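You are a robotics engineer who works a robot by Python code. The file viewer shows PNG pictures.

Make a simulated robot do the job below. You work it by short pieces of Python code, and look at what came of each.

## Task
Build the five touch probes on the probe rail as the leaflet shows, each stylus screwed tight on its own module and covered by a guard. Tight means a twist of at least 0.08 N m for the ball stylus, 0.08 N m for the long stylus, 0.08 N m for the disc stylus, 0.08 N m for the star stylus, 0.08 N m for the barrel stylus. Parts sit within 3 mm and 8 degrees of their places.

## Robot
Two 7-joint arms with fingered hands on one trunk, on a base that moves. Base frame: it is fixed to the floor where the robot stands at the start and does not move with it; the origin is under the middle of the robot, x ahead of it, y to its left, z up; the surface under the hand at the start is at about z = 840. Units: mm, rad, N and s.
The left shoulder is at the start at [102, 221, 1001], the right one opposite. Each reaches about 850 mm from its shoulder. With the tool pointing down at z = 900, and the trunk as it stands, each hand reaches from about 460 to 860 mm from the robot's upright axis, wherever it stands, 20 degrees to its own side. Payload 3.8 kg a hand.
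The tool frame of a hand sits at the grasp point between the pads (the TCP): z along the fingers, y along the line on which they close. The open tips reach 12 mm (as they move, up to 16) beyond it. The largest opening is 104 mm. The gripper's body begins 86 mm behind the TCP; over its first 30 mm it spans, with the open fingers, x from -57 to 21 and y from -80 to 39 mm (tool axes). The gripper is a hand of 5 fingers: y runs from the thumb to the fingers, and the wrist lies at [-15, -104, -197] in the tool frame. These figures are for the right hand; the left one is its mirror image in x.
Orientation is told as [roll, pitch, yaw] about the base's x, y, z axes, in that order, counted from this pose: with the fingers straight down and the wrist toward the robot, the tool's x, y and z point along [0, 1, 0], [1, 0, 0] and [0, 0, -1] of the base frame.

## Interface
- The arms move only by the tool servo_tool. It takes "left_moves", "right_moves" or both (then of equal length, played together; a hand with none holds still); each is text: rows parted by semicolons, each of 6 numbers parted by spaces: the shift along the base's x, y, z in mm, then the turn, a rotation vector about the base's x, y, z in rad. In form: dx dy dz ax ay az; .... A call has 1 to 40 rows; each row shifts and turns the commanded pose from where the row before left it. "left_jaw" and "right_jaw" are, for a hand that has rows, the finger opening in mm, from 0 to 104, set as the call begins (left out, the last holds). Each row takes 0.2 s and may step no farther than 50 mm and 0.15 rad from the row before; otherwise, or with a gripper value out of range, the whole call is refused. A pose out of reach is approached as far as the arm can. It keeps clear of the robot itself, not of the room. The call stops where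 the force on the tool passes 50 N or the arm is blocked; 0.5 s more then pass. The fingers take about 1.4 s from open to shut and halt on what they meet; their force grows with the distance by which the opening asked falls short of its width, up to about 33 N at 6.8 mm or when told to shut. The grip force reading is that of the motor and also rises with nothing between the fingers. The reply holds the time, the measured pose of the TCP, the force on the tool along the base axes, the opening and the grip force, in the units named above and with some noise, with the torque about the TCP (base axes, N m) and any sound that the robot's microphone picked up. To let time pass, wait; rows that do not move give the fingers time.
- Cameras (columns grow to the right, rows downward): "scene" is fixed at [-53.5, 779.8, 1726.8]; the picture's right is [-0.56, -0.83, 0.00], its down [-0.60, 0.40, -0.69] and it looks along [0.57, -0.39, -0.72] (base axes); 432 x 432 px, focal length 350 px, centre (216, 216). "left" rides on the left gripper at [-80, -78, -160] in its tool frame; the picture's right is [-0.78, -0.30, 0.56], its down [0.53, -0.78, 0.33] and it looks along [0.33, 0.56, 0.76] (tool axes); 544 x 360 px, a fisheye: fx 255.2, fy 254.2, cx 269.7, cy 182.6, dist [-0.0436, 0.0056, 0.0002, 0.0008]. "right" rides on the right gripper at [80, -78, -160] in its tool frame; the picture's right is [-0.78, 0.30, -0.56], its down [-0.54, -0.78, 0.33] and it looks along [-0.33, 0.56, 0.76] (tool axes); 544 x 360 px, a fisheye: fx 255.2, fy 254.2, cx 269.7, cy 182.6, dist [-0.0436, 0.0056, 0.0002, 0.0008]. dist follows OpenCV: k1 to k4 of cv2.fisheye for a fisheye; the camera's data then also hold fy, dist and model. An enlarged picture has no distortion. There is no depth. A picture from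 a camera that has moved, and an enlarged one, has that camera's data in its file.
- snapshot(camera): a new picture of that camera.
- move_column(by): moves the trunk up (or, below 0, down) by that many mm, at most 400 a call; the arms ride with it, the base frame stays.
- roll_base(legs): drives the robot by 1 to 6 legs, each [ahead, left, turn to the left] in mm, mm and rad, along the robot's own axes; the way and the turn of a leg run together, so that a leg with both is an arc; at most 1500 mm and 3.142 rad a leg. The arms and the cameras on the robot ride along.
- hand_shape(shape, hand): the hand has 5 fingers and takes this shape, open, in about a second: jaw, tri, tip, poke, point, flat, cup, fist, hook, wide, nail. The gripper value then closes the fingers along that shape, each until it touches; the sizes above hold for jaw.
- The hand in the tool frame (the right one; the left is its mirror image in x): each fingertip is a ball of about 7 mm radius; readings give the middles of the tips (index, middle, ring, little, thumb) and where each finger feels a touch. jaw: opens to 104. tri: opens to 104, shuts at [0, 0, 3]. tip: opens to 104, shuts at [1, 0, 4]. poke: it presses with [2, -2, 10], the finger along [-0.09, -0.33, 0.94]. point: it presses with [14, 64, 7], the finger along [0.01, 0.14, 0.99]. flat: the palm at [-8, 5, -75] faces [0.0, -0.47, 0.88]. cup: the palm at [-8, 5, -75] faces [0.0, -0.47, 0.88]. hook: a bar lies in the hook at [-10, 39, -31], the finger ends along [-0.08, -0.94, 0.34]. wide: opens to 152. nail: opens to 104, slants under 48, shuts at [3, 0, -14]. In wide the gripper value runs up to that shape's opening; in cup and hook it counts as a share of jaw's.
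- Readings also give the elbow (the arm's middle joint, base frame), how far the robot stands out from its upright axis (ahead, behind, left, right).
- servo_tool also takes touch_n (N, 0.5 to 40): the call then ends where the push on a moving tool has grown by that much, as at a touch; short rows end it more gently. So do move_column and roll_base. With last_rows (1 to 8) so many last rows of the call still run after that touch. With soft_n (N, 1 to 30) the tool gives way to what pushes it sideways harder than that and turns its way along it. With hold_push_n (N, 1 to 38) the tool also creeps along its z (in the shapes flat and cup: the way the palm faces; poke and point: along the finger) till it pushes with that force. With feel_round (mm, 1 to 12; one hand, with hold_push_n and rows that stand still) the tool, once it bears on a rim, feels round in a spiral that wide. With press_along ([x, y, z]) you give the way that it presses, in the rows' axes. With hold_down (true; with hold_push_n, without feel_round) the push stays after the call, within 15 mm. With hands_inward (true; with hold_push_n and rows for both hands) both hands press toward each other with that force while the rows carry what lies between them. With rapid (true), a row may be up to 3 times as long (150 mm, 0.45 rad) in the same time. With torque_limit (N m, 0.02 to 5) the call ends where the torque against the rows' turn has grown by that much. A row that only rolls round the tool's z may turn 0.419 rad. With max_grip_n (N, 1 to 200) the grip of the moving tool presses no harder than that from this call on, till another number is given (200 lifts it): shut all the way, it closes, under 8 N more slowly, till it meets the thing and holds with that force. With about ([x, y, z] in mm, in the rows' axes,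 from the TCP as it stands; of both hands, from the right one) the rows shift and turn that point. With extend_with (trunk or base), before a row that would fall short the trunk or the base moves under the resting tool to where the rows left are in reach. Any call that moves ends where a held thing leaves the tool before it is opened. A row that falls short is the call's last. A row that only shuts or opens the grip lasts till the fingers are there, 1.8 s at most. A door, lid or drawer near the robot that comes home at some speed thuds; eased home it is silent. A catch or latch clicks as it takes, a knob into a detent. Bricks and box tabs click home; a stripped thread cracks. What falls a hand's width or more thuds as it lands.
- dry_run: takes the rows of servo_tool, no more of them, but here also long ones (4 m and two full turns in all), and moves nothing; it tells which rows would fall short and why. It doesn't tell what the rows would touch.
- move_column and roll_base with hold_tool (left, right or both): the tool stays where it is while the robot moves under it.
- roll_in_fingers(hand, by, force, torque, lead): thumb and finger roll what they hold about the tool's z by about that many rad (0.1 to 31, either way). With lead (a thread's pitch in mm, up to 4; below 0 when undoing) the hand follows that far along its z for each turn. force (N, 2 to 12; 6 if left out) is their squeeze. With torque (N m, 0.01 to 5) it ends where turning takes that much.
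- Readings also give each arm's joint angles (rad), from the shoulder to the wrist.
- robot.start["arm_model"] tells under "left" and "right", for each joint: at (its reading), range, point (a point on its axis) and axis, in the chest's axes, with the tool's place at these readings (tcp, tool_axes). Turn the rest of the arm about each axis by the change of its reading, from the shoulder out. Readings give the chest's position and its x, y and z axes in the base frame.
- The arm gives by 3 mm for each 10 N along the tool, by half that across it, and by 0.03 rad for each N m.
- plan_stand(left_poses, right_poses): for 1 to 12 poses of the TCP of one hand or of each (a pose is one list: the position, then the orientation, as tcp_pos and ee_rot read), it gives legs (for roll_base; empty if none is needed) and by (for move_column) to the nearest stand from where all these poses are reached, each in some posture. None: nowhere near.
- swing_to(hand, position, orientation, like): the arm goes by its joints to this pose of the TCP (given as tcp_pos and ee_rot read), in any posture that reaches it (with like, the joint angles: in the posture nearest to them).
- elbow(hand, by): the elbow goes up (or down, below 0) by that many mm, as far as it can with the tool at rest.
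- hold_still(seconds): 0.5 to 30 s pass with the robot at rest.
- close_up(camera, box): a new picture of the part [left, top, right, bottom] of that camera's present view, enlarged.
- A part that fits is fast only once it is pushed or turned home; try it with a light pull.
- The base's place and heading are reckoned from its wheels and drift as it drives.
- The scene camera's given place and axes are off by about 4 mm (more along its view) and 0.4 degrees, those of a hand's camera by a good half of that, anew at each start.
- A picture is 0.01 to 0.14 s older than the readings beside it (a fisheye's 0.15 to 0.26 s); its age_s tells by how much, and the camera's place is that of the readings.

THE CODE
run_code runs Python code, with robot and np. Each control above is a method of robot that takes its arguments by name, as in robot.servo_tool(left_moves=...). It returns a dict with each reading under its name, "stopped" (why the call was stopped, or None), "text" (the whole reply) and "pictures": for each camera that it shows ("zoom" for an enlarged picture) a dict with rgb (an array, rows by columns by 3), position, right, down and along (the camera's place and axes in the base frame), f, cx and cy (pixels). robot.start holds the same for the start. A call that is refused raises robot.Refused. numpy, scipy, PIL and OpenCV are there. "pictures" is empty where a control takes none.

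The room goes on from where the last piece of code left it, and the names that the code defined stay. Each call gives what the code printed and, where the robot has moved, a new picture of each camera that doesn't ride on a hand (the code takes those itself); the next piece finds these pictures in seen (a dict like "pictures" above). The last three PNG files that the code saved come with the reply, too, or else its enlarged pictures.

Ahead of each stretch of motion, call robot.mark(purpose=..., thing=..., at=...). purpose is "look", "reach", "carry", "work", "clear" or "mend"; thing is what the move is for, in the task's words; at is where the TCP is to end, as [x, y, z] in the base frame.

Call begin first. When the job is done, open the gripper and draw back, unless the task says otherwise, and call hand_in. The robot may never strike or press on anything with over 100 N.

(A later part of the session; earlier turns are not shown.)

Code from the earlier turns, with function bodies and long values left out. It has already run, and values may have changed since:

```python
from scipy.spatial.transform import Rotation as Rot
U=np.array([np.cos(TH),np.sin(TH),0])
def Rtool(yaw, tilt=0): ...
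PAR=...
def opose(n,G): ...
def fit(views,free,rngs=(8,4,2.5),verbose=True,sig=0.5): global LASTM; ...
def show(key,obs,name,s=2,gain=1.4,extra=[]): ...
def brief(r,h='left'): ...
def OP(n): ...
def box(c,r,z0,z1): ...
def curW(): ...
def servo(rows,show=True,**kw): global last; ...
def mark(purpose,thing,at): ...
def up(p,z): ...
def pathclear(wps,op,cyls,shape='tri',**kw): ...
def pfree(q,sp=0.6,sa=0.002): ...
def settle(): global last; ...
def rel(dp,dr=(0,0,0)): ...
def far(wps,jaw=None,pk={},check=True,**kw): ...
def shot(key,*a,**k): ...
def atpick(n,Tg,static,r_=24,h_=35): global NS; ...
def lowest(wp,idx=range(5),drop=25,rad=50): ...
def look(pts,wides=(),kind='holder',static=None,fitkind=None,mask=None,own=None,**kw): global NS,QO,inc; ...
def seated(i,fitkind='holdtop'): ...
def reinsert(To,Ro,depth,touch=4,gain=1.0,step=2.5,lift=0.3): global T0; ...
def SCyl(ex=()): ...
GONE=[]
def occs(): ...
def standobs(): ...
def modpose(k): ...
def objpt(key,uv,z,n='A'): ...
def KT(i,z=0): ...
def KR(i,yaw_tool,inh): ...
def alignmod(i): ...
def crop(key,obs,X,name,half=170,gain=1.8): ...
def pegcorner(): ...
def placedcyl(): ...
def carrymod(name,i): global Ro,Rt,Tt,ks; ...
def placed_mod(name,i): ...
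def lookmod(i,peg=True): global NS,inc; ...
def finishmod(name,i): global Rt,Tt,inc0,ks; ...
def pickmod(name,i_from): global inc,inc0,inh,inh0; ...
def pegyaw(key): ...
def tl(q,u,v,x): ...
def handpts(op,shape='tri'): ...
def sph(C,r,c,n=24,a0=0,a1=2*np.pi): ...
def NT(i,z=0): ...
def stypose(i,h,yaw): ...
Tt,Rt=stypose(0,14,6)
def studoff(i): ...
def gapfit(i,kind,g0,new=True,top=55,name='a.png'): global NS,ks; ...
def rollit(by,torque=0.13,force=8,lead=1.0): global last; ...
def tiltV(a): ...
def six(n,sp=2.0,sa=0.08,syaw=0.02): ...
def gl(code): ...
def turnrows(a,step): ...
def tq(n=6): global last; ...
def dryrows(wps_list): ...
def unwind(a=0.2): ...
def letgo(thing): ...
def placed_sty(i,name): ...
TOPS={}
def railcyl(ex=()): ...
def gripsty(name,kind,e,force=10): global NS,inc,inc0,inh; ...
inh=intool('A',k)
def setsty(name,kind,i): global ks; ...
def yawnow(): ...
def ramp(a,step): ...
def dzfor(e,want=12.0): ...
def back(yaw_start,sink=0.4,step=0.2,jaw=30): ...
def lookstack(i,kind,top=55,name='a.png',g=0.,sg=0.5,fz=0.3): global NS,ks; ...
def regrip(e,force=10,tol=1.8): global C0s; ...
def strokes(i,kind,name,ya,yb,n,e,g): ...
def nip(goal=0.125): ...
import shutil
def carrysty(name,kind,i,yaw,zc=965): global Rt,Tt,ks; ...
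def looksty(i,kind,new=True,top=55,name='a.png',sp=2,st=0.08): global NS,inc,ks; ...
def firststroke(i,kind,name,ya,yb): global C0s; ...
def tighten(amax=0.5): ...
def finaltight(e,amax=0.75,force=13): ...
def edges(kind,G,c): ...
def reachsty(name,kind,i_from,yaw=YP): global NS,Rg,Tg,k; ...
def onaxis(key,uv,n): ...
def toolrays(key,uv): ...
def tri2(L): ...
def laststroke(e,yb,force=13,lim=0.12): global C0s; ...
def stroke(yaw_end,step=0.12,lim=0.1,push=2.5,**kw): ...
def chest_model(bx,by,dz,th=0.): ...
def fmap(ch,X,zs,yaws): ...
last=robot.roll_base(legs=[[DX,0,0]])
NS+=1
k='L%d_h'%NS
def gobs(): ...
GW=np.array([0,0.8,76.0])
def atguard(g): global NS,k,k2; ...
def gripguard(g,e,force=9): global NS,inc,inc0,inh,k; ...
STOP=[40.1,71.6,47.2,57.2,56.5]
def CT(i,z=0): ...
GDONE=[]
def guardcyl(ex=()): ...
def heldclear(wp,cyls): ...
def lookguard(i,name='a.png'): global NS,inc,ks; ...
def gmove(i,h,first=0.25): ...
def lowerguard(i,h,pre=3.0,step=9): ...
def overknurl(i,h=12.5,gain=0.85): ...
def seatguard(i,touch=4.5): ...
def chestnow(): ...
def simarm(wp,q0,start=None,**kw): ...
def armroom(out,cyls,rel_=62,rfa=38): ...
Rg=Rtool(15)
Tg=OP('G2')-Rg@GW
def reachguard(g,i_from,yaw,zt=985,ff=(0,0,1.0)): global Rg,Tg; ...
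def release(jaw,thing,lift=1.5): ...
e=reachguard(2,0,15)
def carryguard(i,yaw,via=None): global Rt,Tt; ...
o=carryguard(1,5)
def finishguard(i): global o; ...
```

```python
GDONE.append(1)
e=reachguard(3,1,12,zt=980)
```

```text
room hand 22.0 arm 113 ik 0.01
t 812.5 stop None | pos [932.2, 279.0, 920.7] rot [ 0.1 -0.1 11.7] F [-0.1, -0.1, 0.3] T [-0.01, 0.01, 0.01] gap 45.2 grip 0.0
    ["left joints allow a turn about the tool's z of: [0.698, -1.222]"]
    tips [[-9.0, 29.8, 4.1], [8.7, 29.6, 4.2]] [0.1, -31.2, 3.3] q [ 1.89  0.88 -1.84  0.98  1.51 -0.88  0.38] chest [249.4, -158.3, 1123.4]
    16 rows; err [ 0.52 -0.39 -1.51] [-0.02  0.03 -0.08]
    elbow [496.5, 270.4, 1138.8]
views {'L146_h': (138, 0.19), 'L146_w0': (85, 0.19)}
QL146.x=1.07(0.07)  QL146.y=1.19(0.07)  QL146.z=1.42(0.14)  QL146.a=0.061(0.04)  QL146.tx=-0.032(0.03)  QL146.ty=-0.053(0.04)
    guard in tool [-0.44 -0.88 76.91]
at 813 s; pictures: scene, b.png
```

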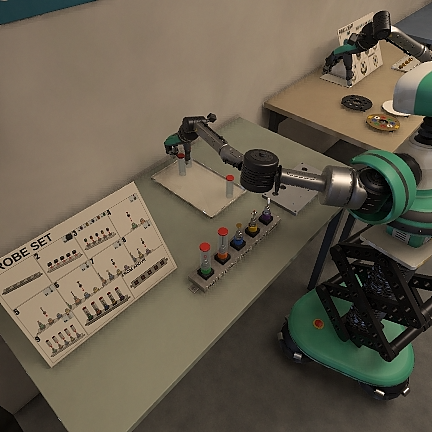

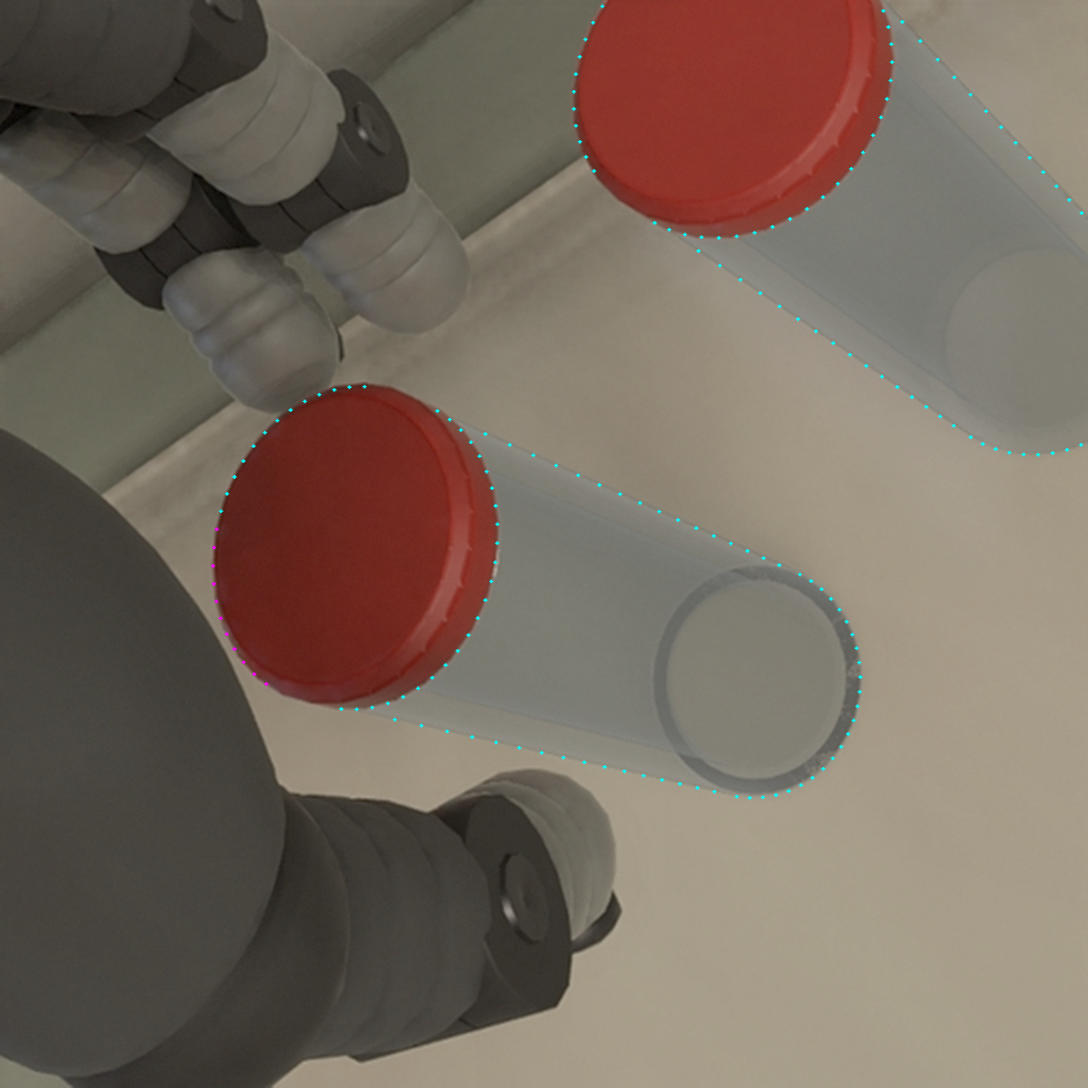

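```python
GW=np.array([0,0.3,76.0])
gripguard(3,e); shutil.copy('a.png','c.png')
assert np.abs(inh[1][:2,2]).max()<0.05
o=carryguard(2,-25)
```

```text
t 815.2 stop None | pos [932.3, 278.9, 920.6] rot [ 0.1 -0.1 11.7] F [-0.1, -1.0, 0.0] T [-0.04, 0.04, -0.01] gap 20.3 grip 8.2
    ['left_mean force: [-0.35, 0.22, 0.22]', 'left_touch: [[-6.4, 11.7, 4.2], [6.3, 12.8, 2.4], -, -, [0.7, -13.4, 2.8]]']
    tips [[-8.8, 17.4, 3.7], [9.4, 16.3, 3.0]] [-0.4, -18.5, 2.9] q [ 1.89  0.88 -1.84  0.98  1.51 -0.88  0.38] chest [249.6, -158.2, 1123.4]
views {'L147_h': (74, 0.11)}
A.x=930.03(0.08)  A.y=278.61(0.12)  A.z=844.68(0.30)  A.tx=-1.483(0.07)  A.ty=2.111(0.06)
    in tool [-1.64 -2.15 76.23] axis [ 0.017  0.041 -0.999]
room hand 20.0 guard 25 6 arm 108 ik 0.04 q end [ 2.33  2.37 -1.63  2.16  1.8  -1.52 -0.59] [ 133.  288. 1011.]
t 818.7 stop None | pos [502.9, 328.0, 1043.0] rot [  1.   -2.6 -25.2] F [-0.4, -0.2, -0.6] T [0.02, 0.01, 0.03] gap 19.4 grip 8.8
    ['left_touch: [[-7.4, 12.2, 3.9], [5.7, 11.7, 3.0], -, -, [-0.8, -14.1, 3.5]]', "left joints allow a turn about the tool's z of: [1.222, -3.665]"]
    tips [[-9.3, 15.2, 4.1], [9.6, 17.2, 4.3]] [0.2, -19.6, 3.0] q [ 2.36  2.23 -1.46  2.09  1.89 -1.66 -0.48] chest [253.2, -158.3, 1120.4]
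    15 rows; err [2.38 2.26 0.45] [-0.05 -0.25  0.  ]
    elbow [162.9, 309.0, 1026.8]
views {'L148_h': (68, 0.21)}
A.x=504.36(0.12)  A.y=328.79(0.07)  A.z=965.66(0.24)  A.tx=0.274(0.05)  A.ty=-1.522(0.07)  A.a=-36.949(0.01)
    slip [ 1.43  0.69 -0.02]
    Q [ 1.8 -0.9  0.6] M [ 0.1 -0. ] guard end - collar [ 6.42  2.19 65.48] tilt [ 0.3 -1.5]
at 819 s; pictures: scene, c.png, b.png, a.png
```

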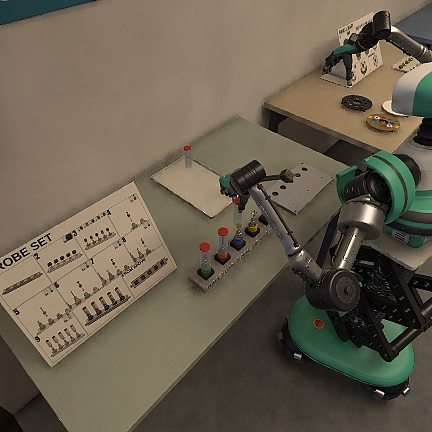

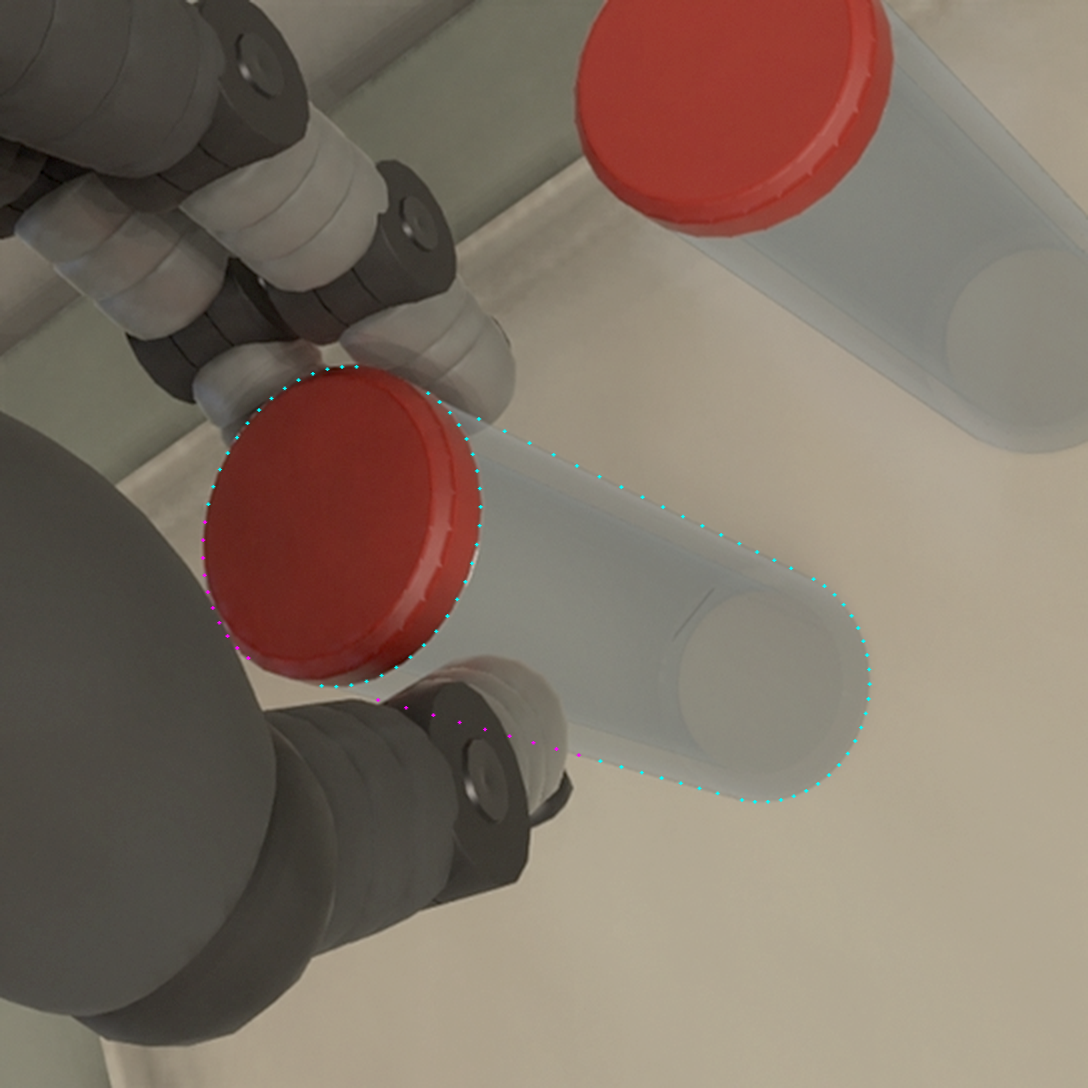

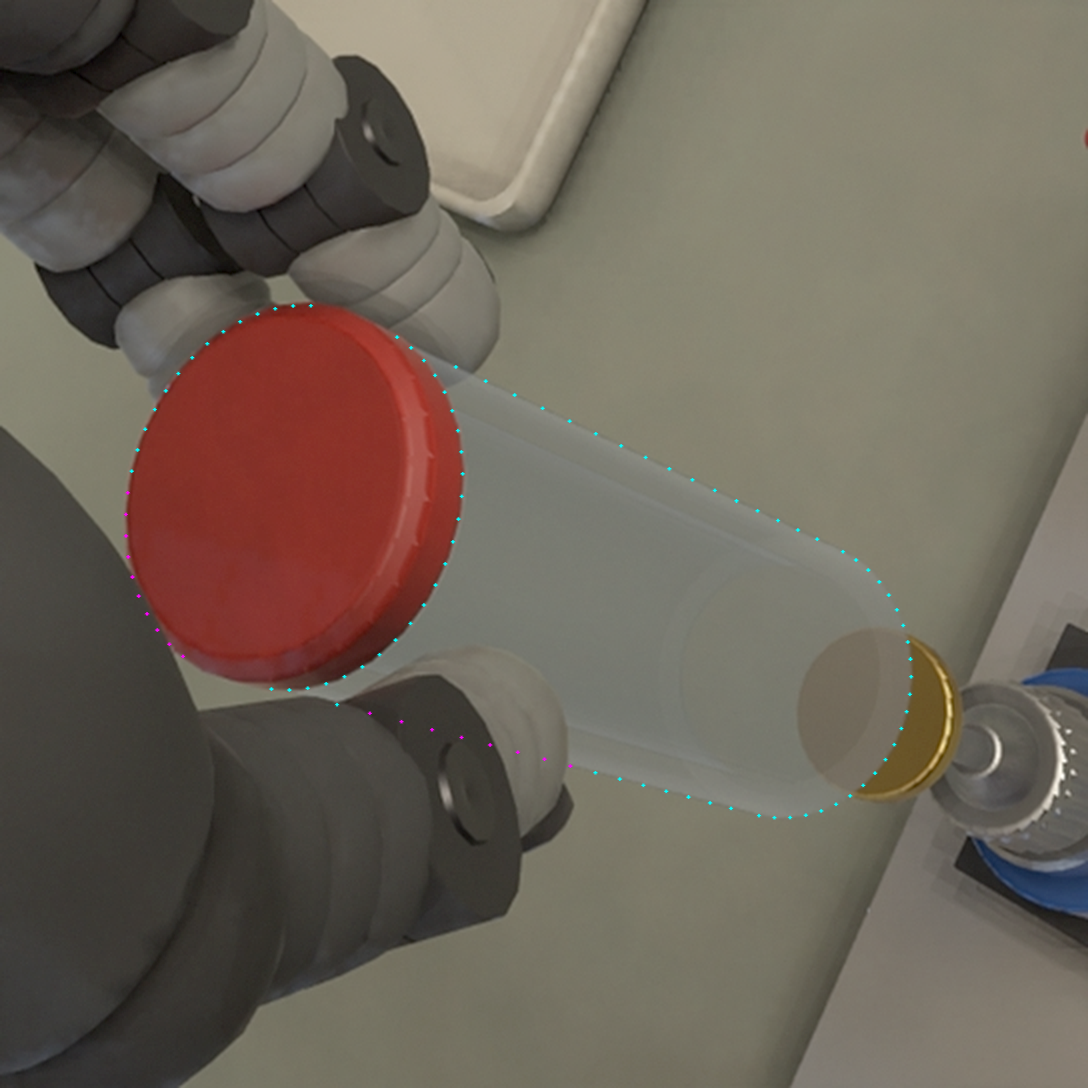

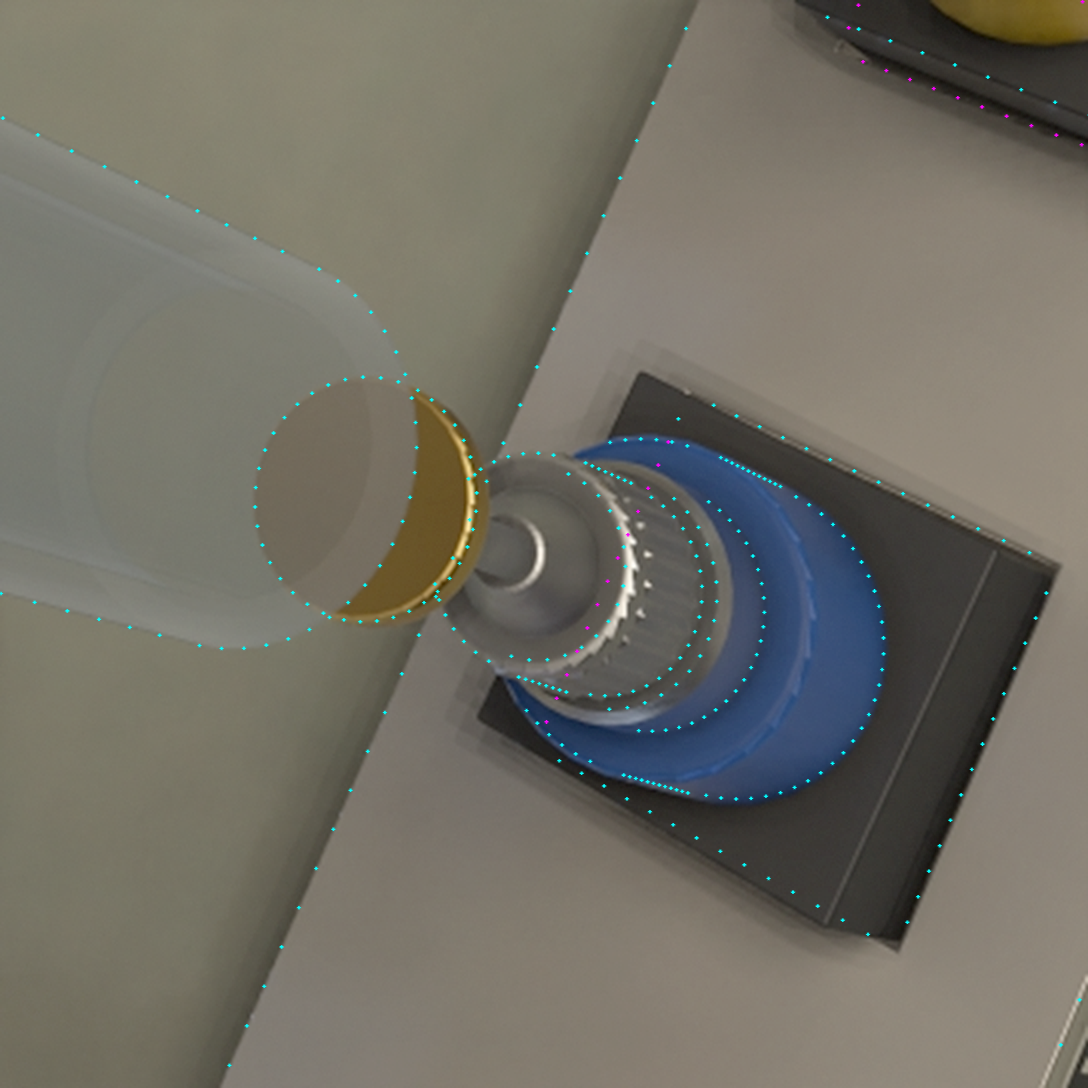

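```python
def abovehead(i,h):
    dd,rv=gmove(i,h)
    servo([rel(dd*[0.6,0.6,0.3],rv*0.6),rel(dd*[0.3,0.3,0.7],rv*0.4)],show=False); settle(); return lookguard(i)
def overhead(i,h_to,slow=12,gain=0.85,touch=4.5):
    dd,rv=gmove(i,h_to); dd[:2]*=gain; rest=-dd[2]-1.0; n1=int(np.ceil(slow/3)); n2=int(np.ceil((rest-slow)/4.9))
    rows=[rel([dd[0],dd[1],-0.3],rv),rel([0,0,-0.7])]+[rel([0,0,-slow/n1])]*n1+[rel([0,0,-(rest-slow)/n2])]*n2
    servo(rows,touch_n=touch,show=False); st=last['stopped']; settle(); print('    stop',st); brief(last); return lookguard(i)
mark('work','guard',CT(2,76)); o=abovehead(2,60.5)
assert np.hypot(*o[:2])<3.5
o=overhead(2,12.5)
```

```text
views {'L149_h': (73, 0.3)}
A.x=497.68(0.11)  A.y=324.72(0.07)  A.z=960.35(0.23)  A.tx=0.106(0.05)  A.ty=0.090(0.07)  A.a=-37.028(0.01)
    slip [ 0.25  0.01 -0.18]
    Q [ 1.8  1.9 -0.5] M [0.2 0.1] guard end - collar [-0.34  0.79 59.05] tilt [0.1 0.1]
    stop None
t 824.0 stop None | pos [498.5, 325.0, 989.6] rot [  0.2  -1.1 -25.2] F [-0.4, 0.1, -0.4] T [0.01, 0.0, -0.04] gap 19.8 grip 9.1
    ['left_mean force: [0.31, -0.23, -0.56]', 'left_touch: [[-6.0, 12.3, 4.6], [5.9, 13.4, 4.6], -, -, [0.2, -14.6, 2.6]]']
    tips [[-9.3, 15.2, 4.1], [9.6, 17.2, 4.3]] [0.6, -18.5, 3.3] q [ 2.37  2.35 -1.61  2.15  1.8  -1.6  -0.54] chest [251.7, -157.9, 1125.3]
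views {'L150_h': (76, 0.17)}
A.x=497.44(0.10)  A.y=325.31(0.06)  A.z=912.16(0.22)  A.tx=0.074(0.05)  A.ty=0.826(0.06)  A.a=-36.951(0.01)
    slip [-0.63 -0.28  0.01]
    Q [ 1.4 -1.   1.2] M [ 0.1 -0.1] guard end - collar [-0.89 -1.3  12.54] tilt [0.  0.8]
at 824 s; pictures: scene, b.png, a.png
```

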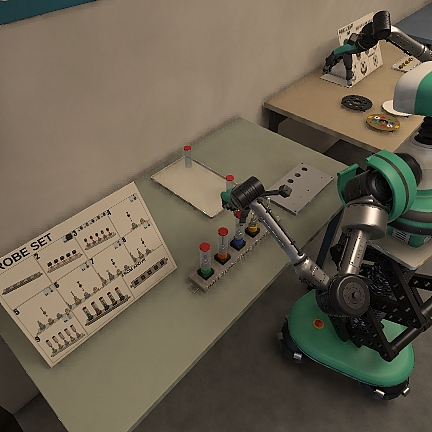

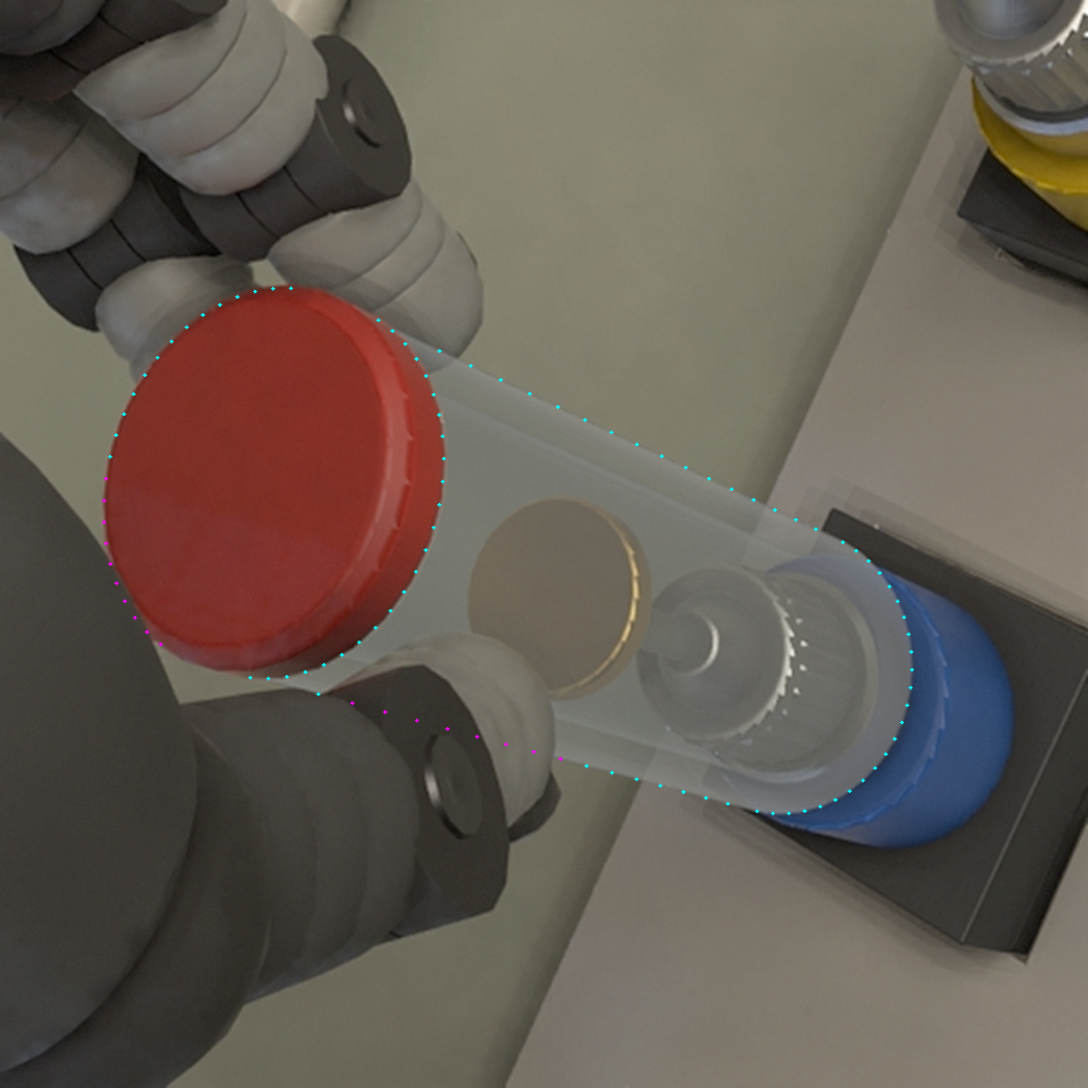

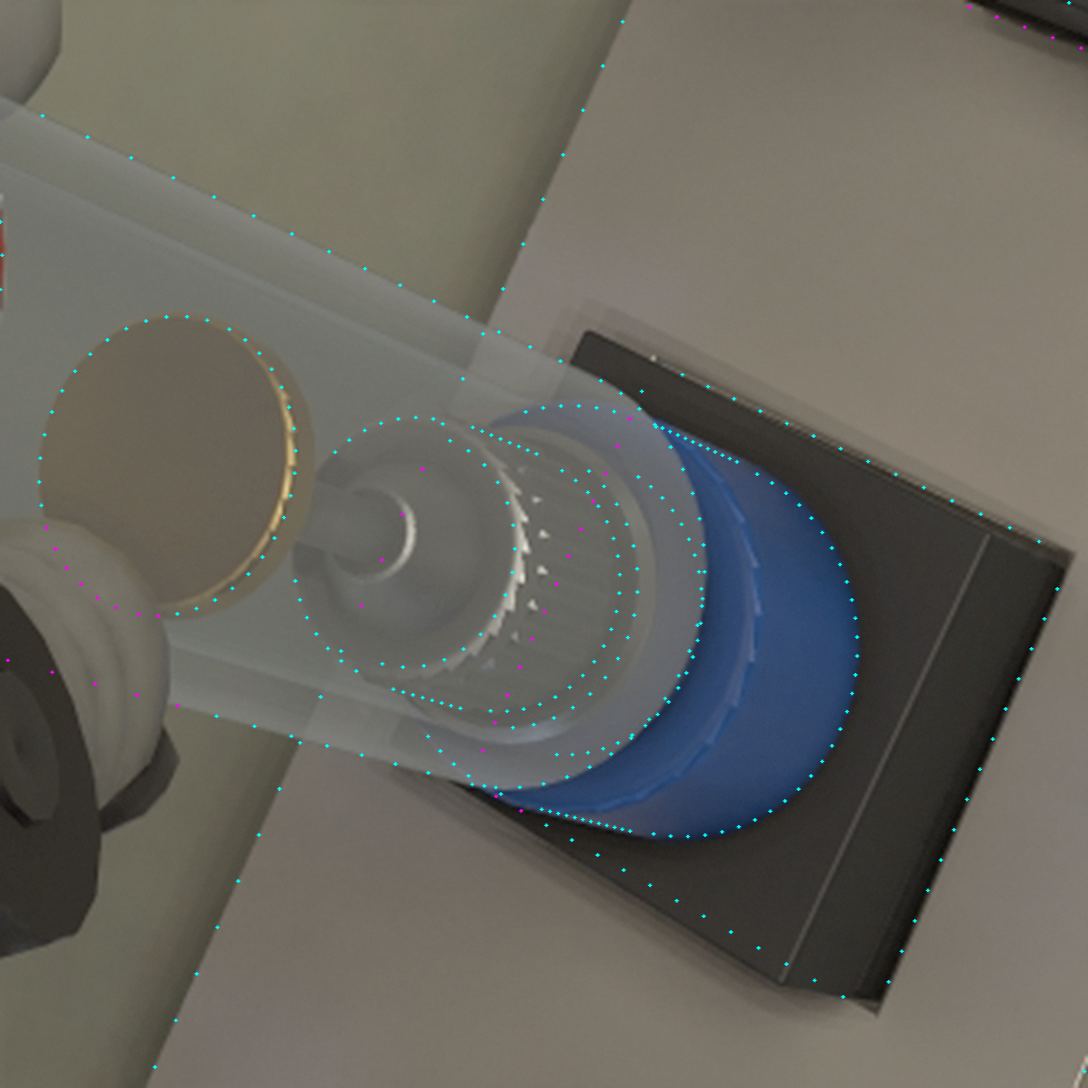

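```python
o=seatguard(2); shot('S%d'%NS,'scene',box(NT(2),25,-30,80),name='c.png',minhalf=10,pad=2)
assert o[2]<0.8 and np.hypot(*o[:2])<1.6
GDONE.append(2)
e=reachguard(4,2,8,zt=975,ff=(-1,-0.5,1))
```

```text
stop stopped in row 10 (left hand): the force on the tool changed by as much as was asked; the commanded pose now lies on the row's line, as far along as the tool got
t 827.4 stop None | pos [497.8, 325.8, 977.1] rot [  0.2  -1.1 -25.2] F [0.0, 0.0, 0.4] T [-0.02, 0.01, 0.01] gap 19.8 grip 9.2
    ['left_mean force: [-0.27, 0.25, 0.92]', 'left_touch: [[-5.6, 12.1, 4.0], [6.7, 12.3, 3.1], -, -, [-0.2, -13.2, 3.2]]']
    tips [[-9.3, 15.2, 4.1], [9.6, 17.2, 4.3]] [-0.8, -19.7, 2.9] q [ 2.36  2.37 -1.64  2.16  1.79 -1.57 -0.57] chest [251.6, -158.0, 1125.3]
views {'L151_h': (71, 0.2)}
A.x=498.38(0.11)  A.y=326.46(0.06)  A.z=901.51(0.23)  A.tx=0.211(0.05)  A.ty=0.159(0.06)  A.a=-37.021(0.01)
    slip [0.75 0.54 0.14]
    Q [ 1.4 -1.1 -0.5] M [ 0.3 -0.3] guard end - collar [-0.11 -0.14  0.19] tilt [0.1 0.2]
room hand 33.0 arm 109 ik 0.01
t 833.0 stop None | pos [962.0, 235.0, 921.0] rot [-0.4 -0.2  7.7] F [0.0, 0.3, -0.3] T [0.02, 0.01, 0.04] gap 45.8 grip 0.0
    ["left joints allow a turn about the tool's z of: [0.524, -1.047]"]
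    tips [[-9.1, 30.2, 4.1], [8.3, 29.8, 3.2]] [0.5, -32.0, 3.4] q [ 1.87  0.72 -1.87  0.83  1.62 -0.85  0.29] chest [250.1, -158.5, 1125.4]
    16 rows; err [-0.84  3.38 -1.73] [-0.31 -0.18  0.06]
    elbow [528.0, 235.9, 1142.5]
Traceback (most recent call last):
  File "code169", line 10, in reachguard
    return atguard(g)
  File "code162", line 13, in atguard
    k2='L%d_w0'%NS; shot(k2,'left',sum([box(OP(o[0]),20,0,92) for o in sorted(oth,key=lambda o:np.linalg.norm(OP(o[0])-OP(n)))[:2]],[]),pad=4); views[k2]=oth
                    ~~~~^^^^^^^^^^^^^^^^^^^^^^^^^^^^^^^^^^^^^^^^^^^^^^^^^^^^^^^^^^^^^^^^^^^^^^^^^^^^^^^^^^^^^^^^^^^^^^^^^^^^^^^^^^^^^^^^^^^^^^
  File "code5", line 6, in Z
    p=zoom(cam,box,name,scale); P[key]=p; return p
  File "code2", line 2, in zoom
    r=robot.close_up(camera=cam,box=[int(b) for b in box]); p=r['pictures']['zoom']
Refused: 420 is not a number from 0 to 360
at 833 s; pictures: scene, b.png, a.png, c.png
```

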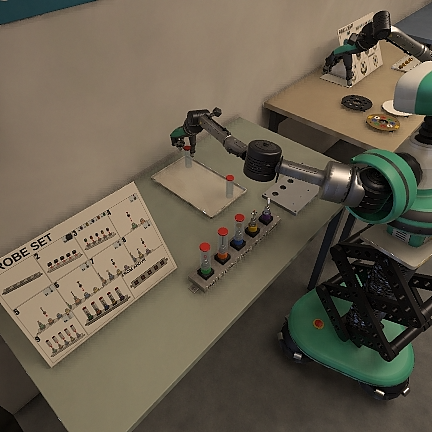

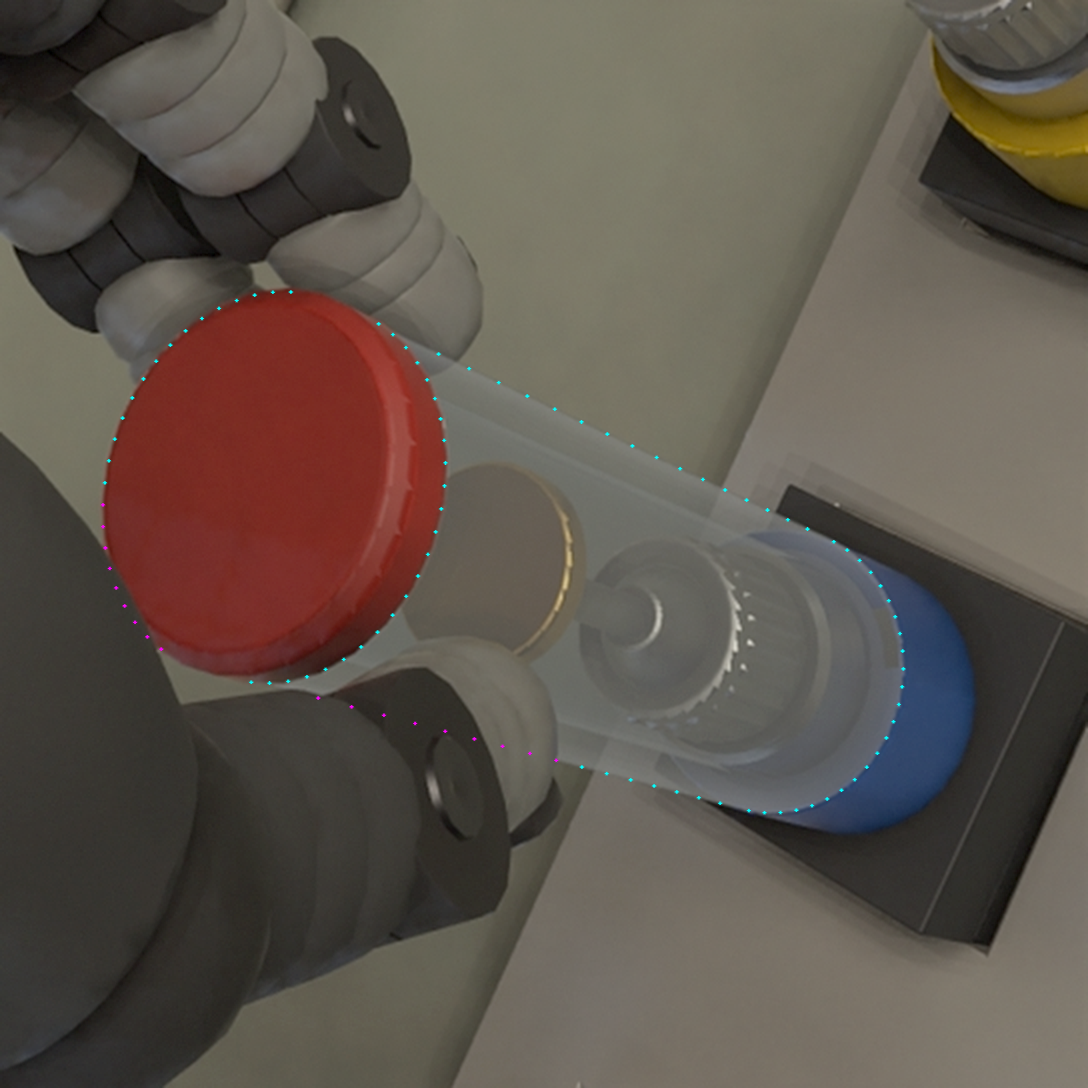

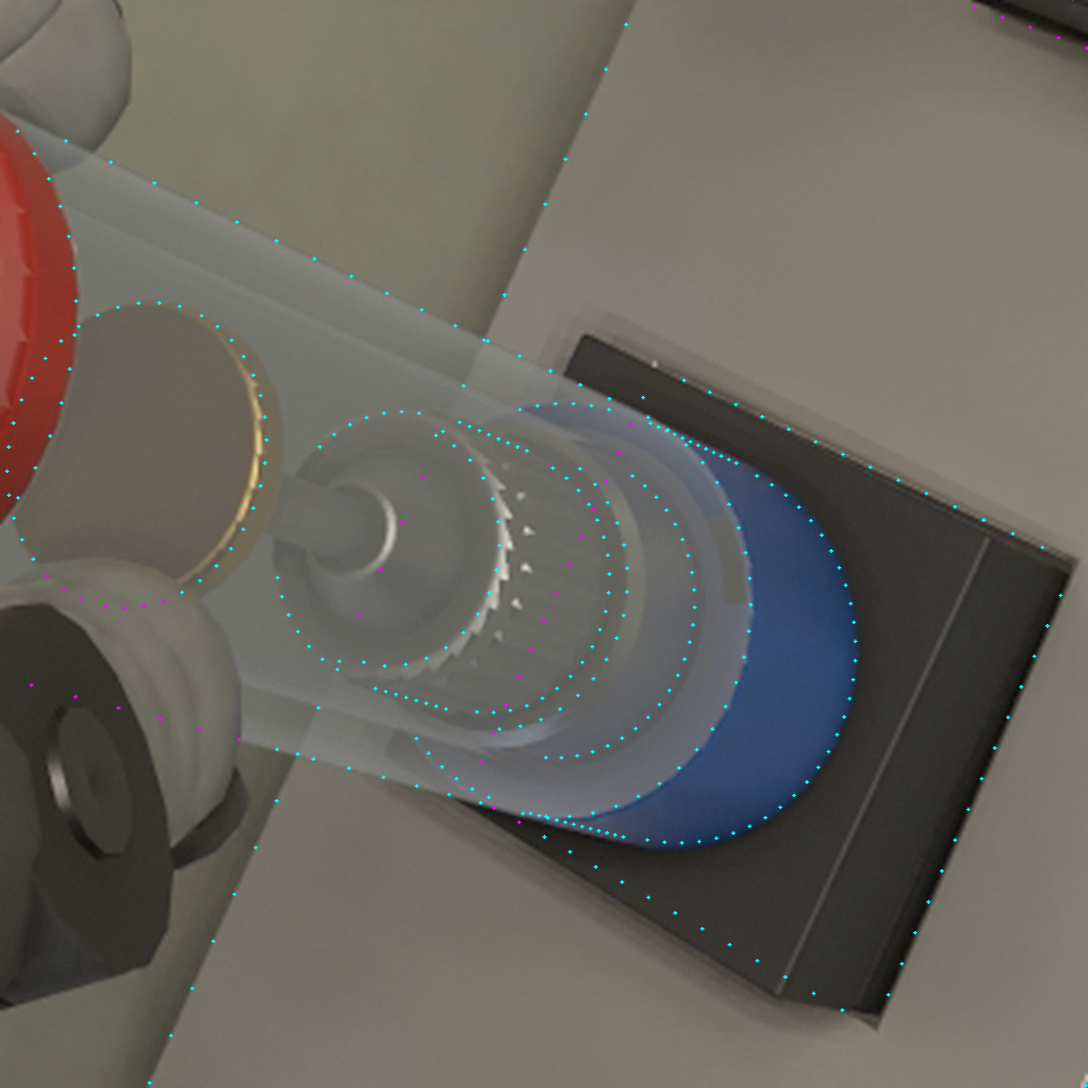

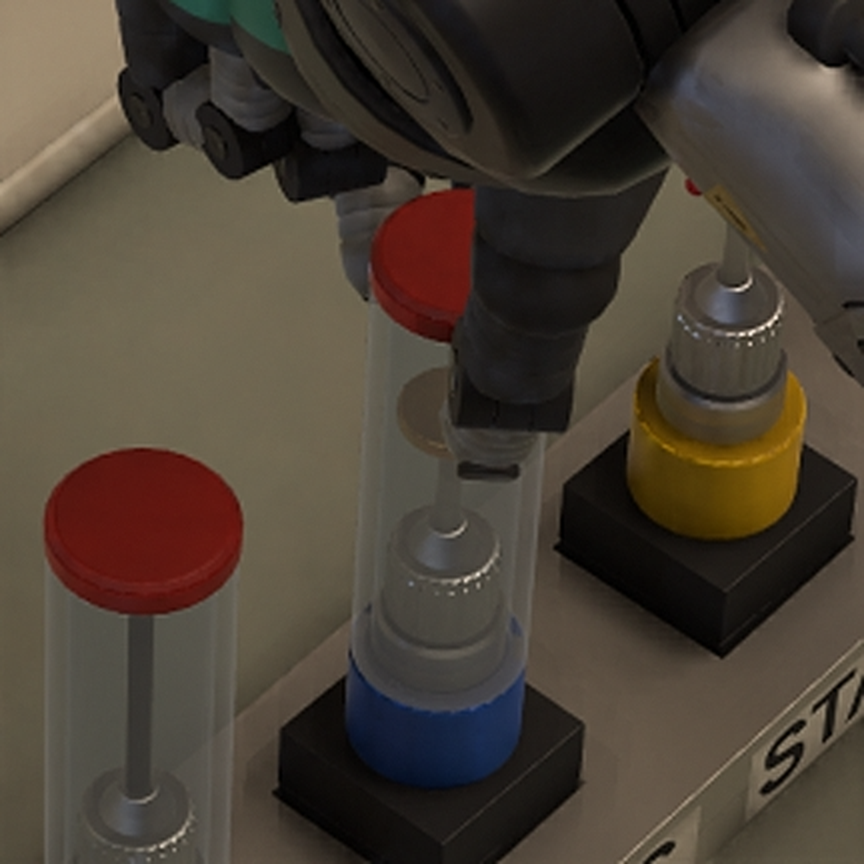

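```python
def atguard(g):
    global NS,k
    n='G%d'%g; NS+=1; k='L%d_h'%NS; shot(k,'left',box(OP(n),28,0,95),pad=4)
    fit({k:[(n,'guard')]},pfree('QL%d'%NS,2,0.001),rngs=(24,18,14,8,4,2)); show(k,[(n,'guard')],'b.png')
    T_,R_=curW(); e=(OP(n)-(T_+opose('QL%d'%NS,PAR)[0]))@R_; print('    guard in tool',e.round(2)); return e
e=atguard(4); assert np.linalg.norm(e-GW)<6
GW=np.array([0,0.6,76.0])
gripguard(4,e); shutil.copy('a.png','c.png')
assert np.abs(inh[1][:2,2]).max()<0.06
inh_true=inh; inh=(inh[0]*[0.5,0.5,1]+GW*[0.5,0.5,0],Rot.from_rotvec(0.5*Rot.align_vectors([[0,0,-1]],[inh[1][:,2]])[0].as_rotvec()).as_matrix()@inh[1])
o=carryguard(3,-50,via=[(np.array([800,262,1040.]),Rtool(-8))])
```

```text
views {'L153_h': (85, 0.29)}
QL153.x=2.19(0.11)  QL153.y=0.78(0.13)  QL153.z=1.16(0.27)  QL153.a=0.000(0.06)  QL153.tx=0.024(0.04)  QL153.ty=-0.023(0.04)
    guard in tool [-3.14 -0.72 76.46]
t 836.2 stop None | pos [962.9, 229.5, 920.7] rot [-0.5 -0.3  7.8] F [-0.2, -0.6, -0.5] T [-0.01, -0.02, -0.01] gap 21.0 grip 7.5
    ['left_mean force: [0.07, 0.18, 0.17]', 'left_touch: [[-6.2, 10.8, 4.3], [8.4, 12.7, 4.3], -, -, [0.8, -13.7, 2.9]]']
    tips [[-8.2, 15.5, 4.2], [7.9, 18.9, 3.7]] [-0.6, -19.6, 2.8] q [ 1.88  0.73 -1.87  0.84  1.61 -0.85  0.31] chest [249.7, -158.3, 1125.4]
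views {'L154_h': (67, 0.19)}
A.x=960.23(0.10)  A.y=234.51(0.15)  A.z=845.44(0.38)  A.tx=-0.956(0.07)  A.ty=0.508(0.09)
    in tool [ 1.02 -0.55 76.5 ] axis [ 0.013  0.014 -1.   ]
room hand 62.0 guard 44 7 arm 109 ik 0.03 q end [ 2.36  2.22 -1.74  2.21  1.95 -1.59 -0.76] [ 168.  313. 1027.]
t 839.9 stop None | pos [518.8, 250.3, 1051.0] rot [ -0.1  -0.4 -50.2] F [0.3, 0.7, -0.5] T [-0.02, 0.0, 0.02] gap 22.1 grip 8.5
    ['left_touch: [[-5.1, 12.4, 4.1], [9.1, 12.8, 3.1], -, -, [0.5, -13.5, 3.5]]', "left joints allow a turn about the tool's z of: [0.873, -1.047]"]
    tips [[-8.2, 15.5, 4.2], [9.4, 17.9, 3.3]] [-0.1, -19.2, 3.2] q [ 2.4   2.08 -1.58  2.14  2.07 -1.72 -0.61] chest [249.9, -158.1, 1125.1]
    16 rows; err [ 0.39 -0.6  -1.89] [-0.02  0.36 -0.07]
    elbow [197.0, 333.5, 1047.1]
views {'L155_h': (73, 0.32)}
A.x=517.76(0.12)  A.y=254.59(0.05)  A.z=973.73(0.25)  A.tx=0.352(0.05)  A.ty=0.902(0.06)  A.a=-58.054(0.01)
    slip [0.73 0.61 0.34]
    Q [ 3.1 -0.9  1.4] M [-0.2 -0.1] guard end - collar [ 3.8  -0.13 74.28] tilt [0.3 0.9]
at 840 s; pictures: scene, c.png, b.png, a.png
```

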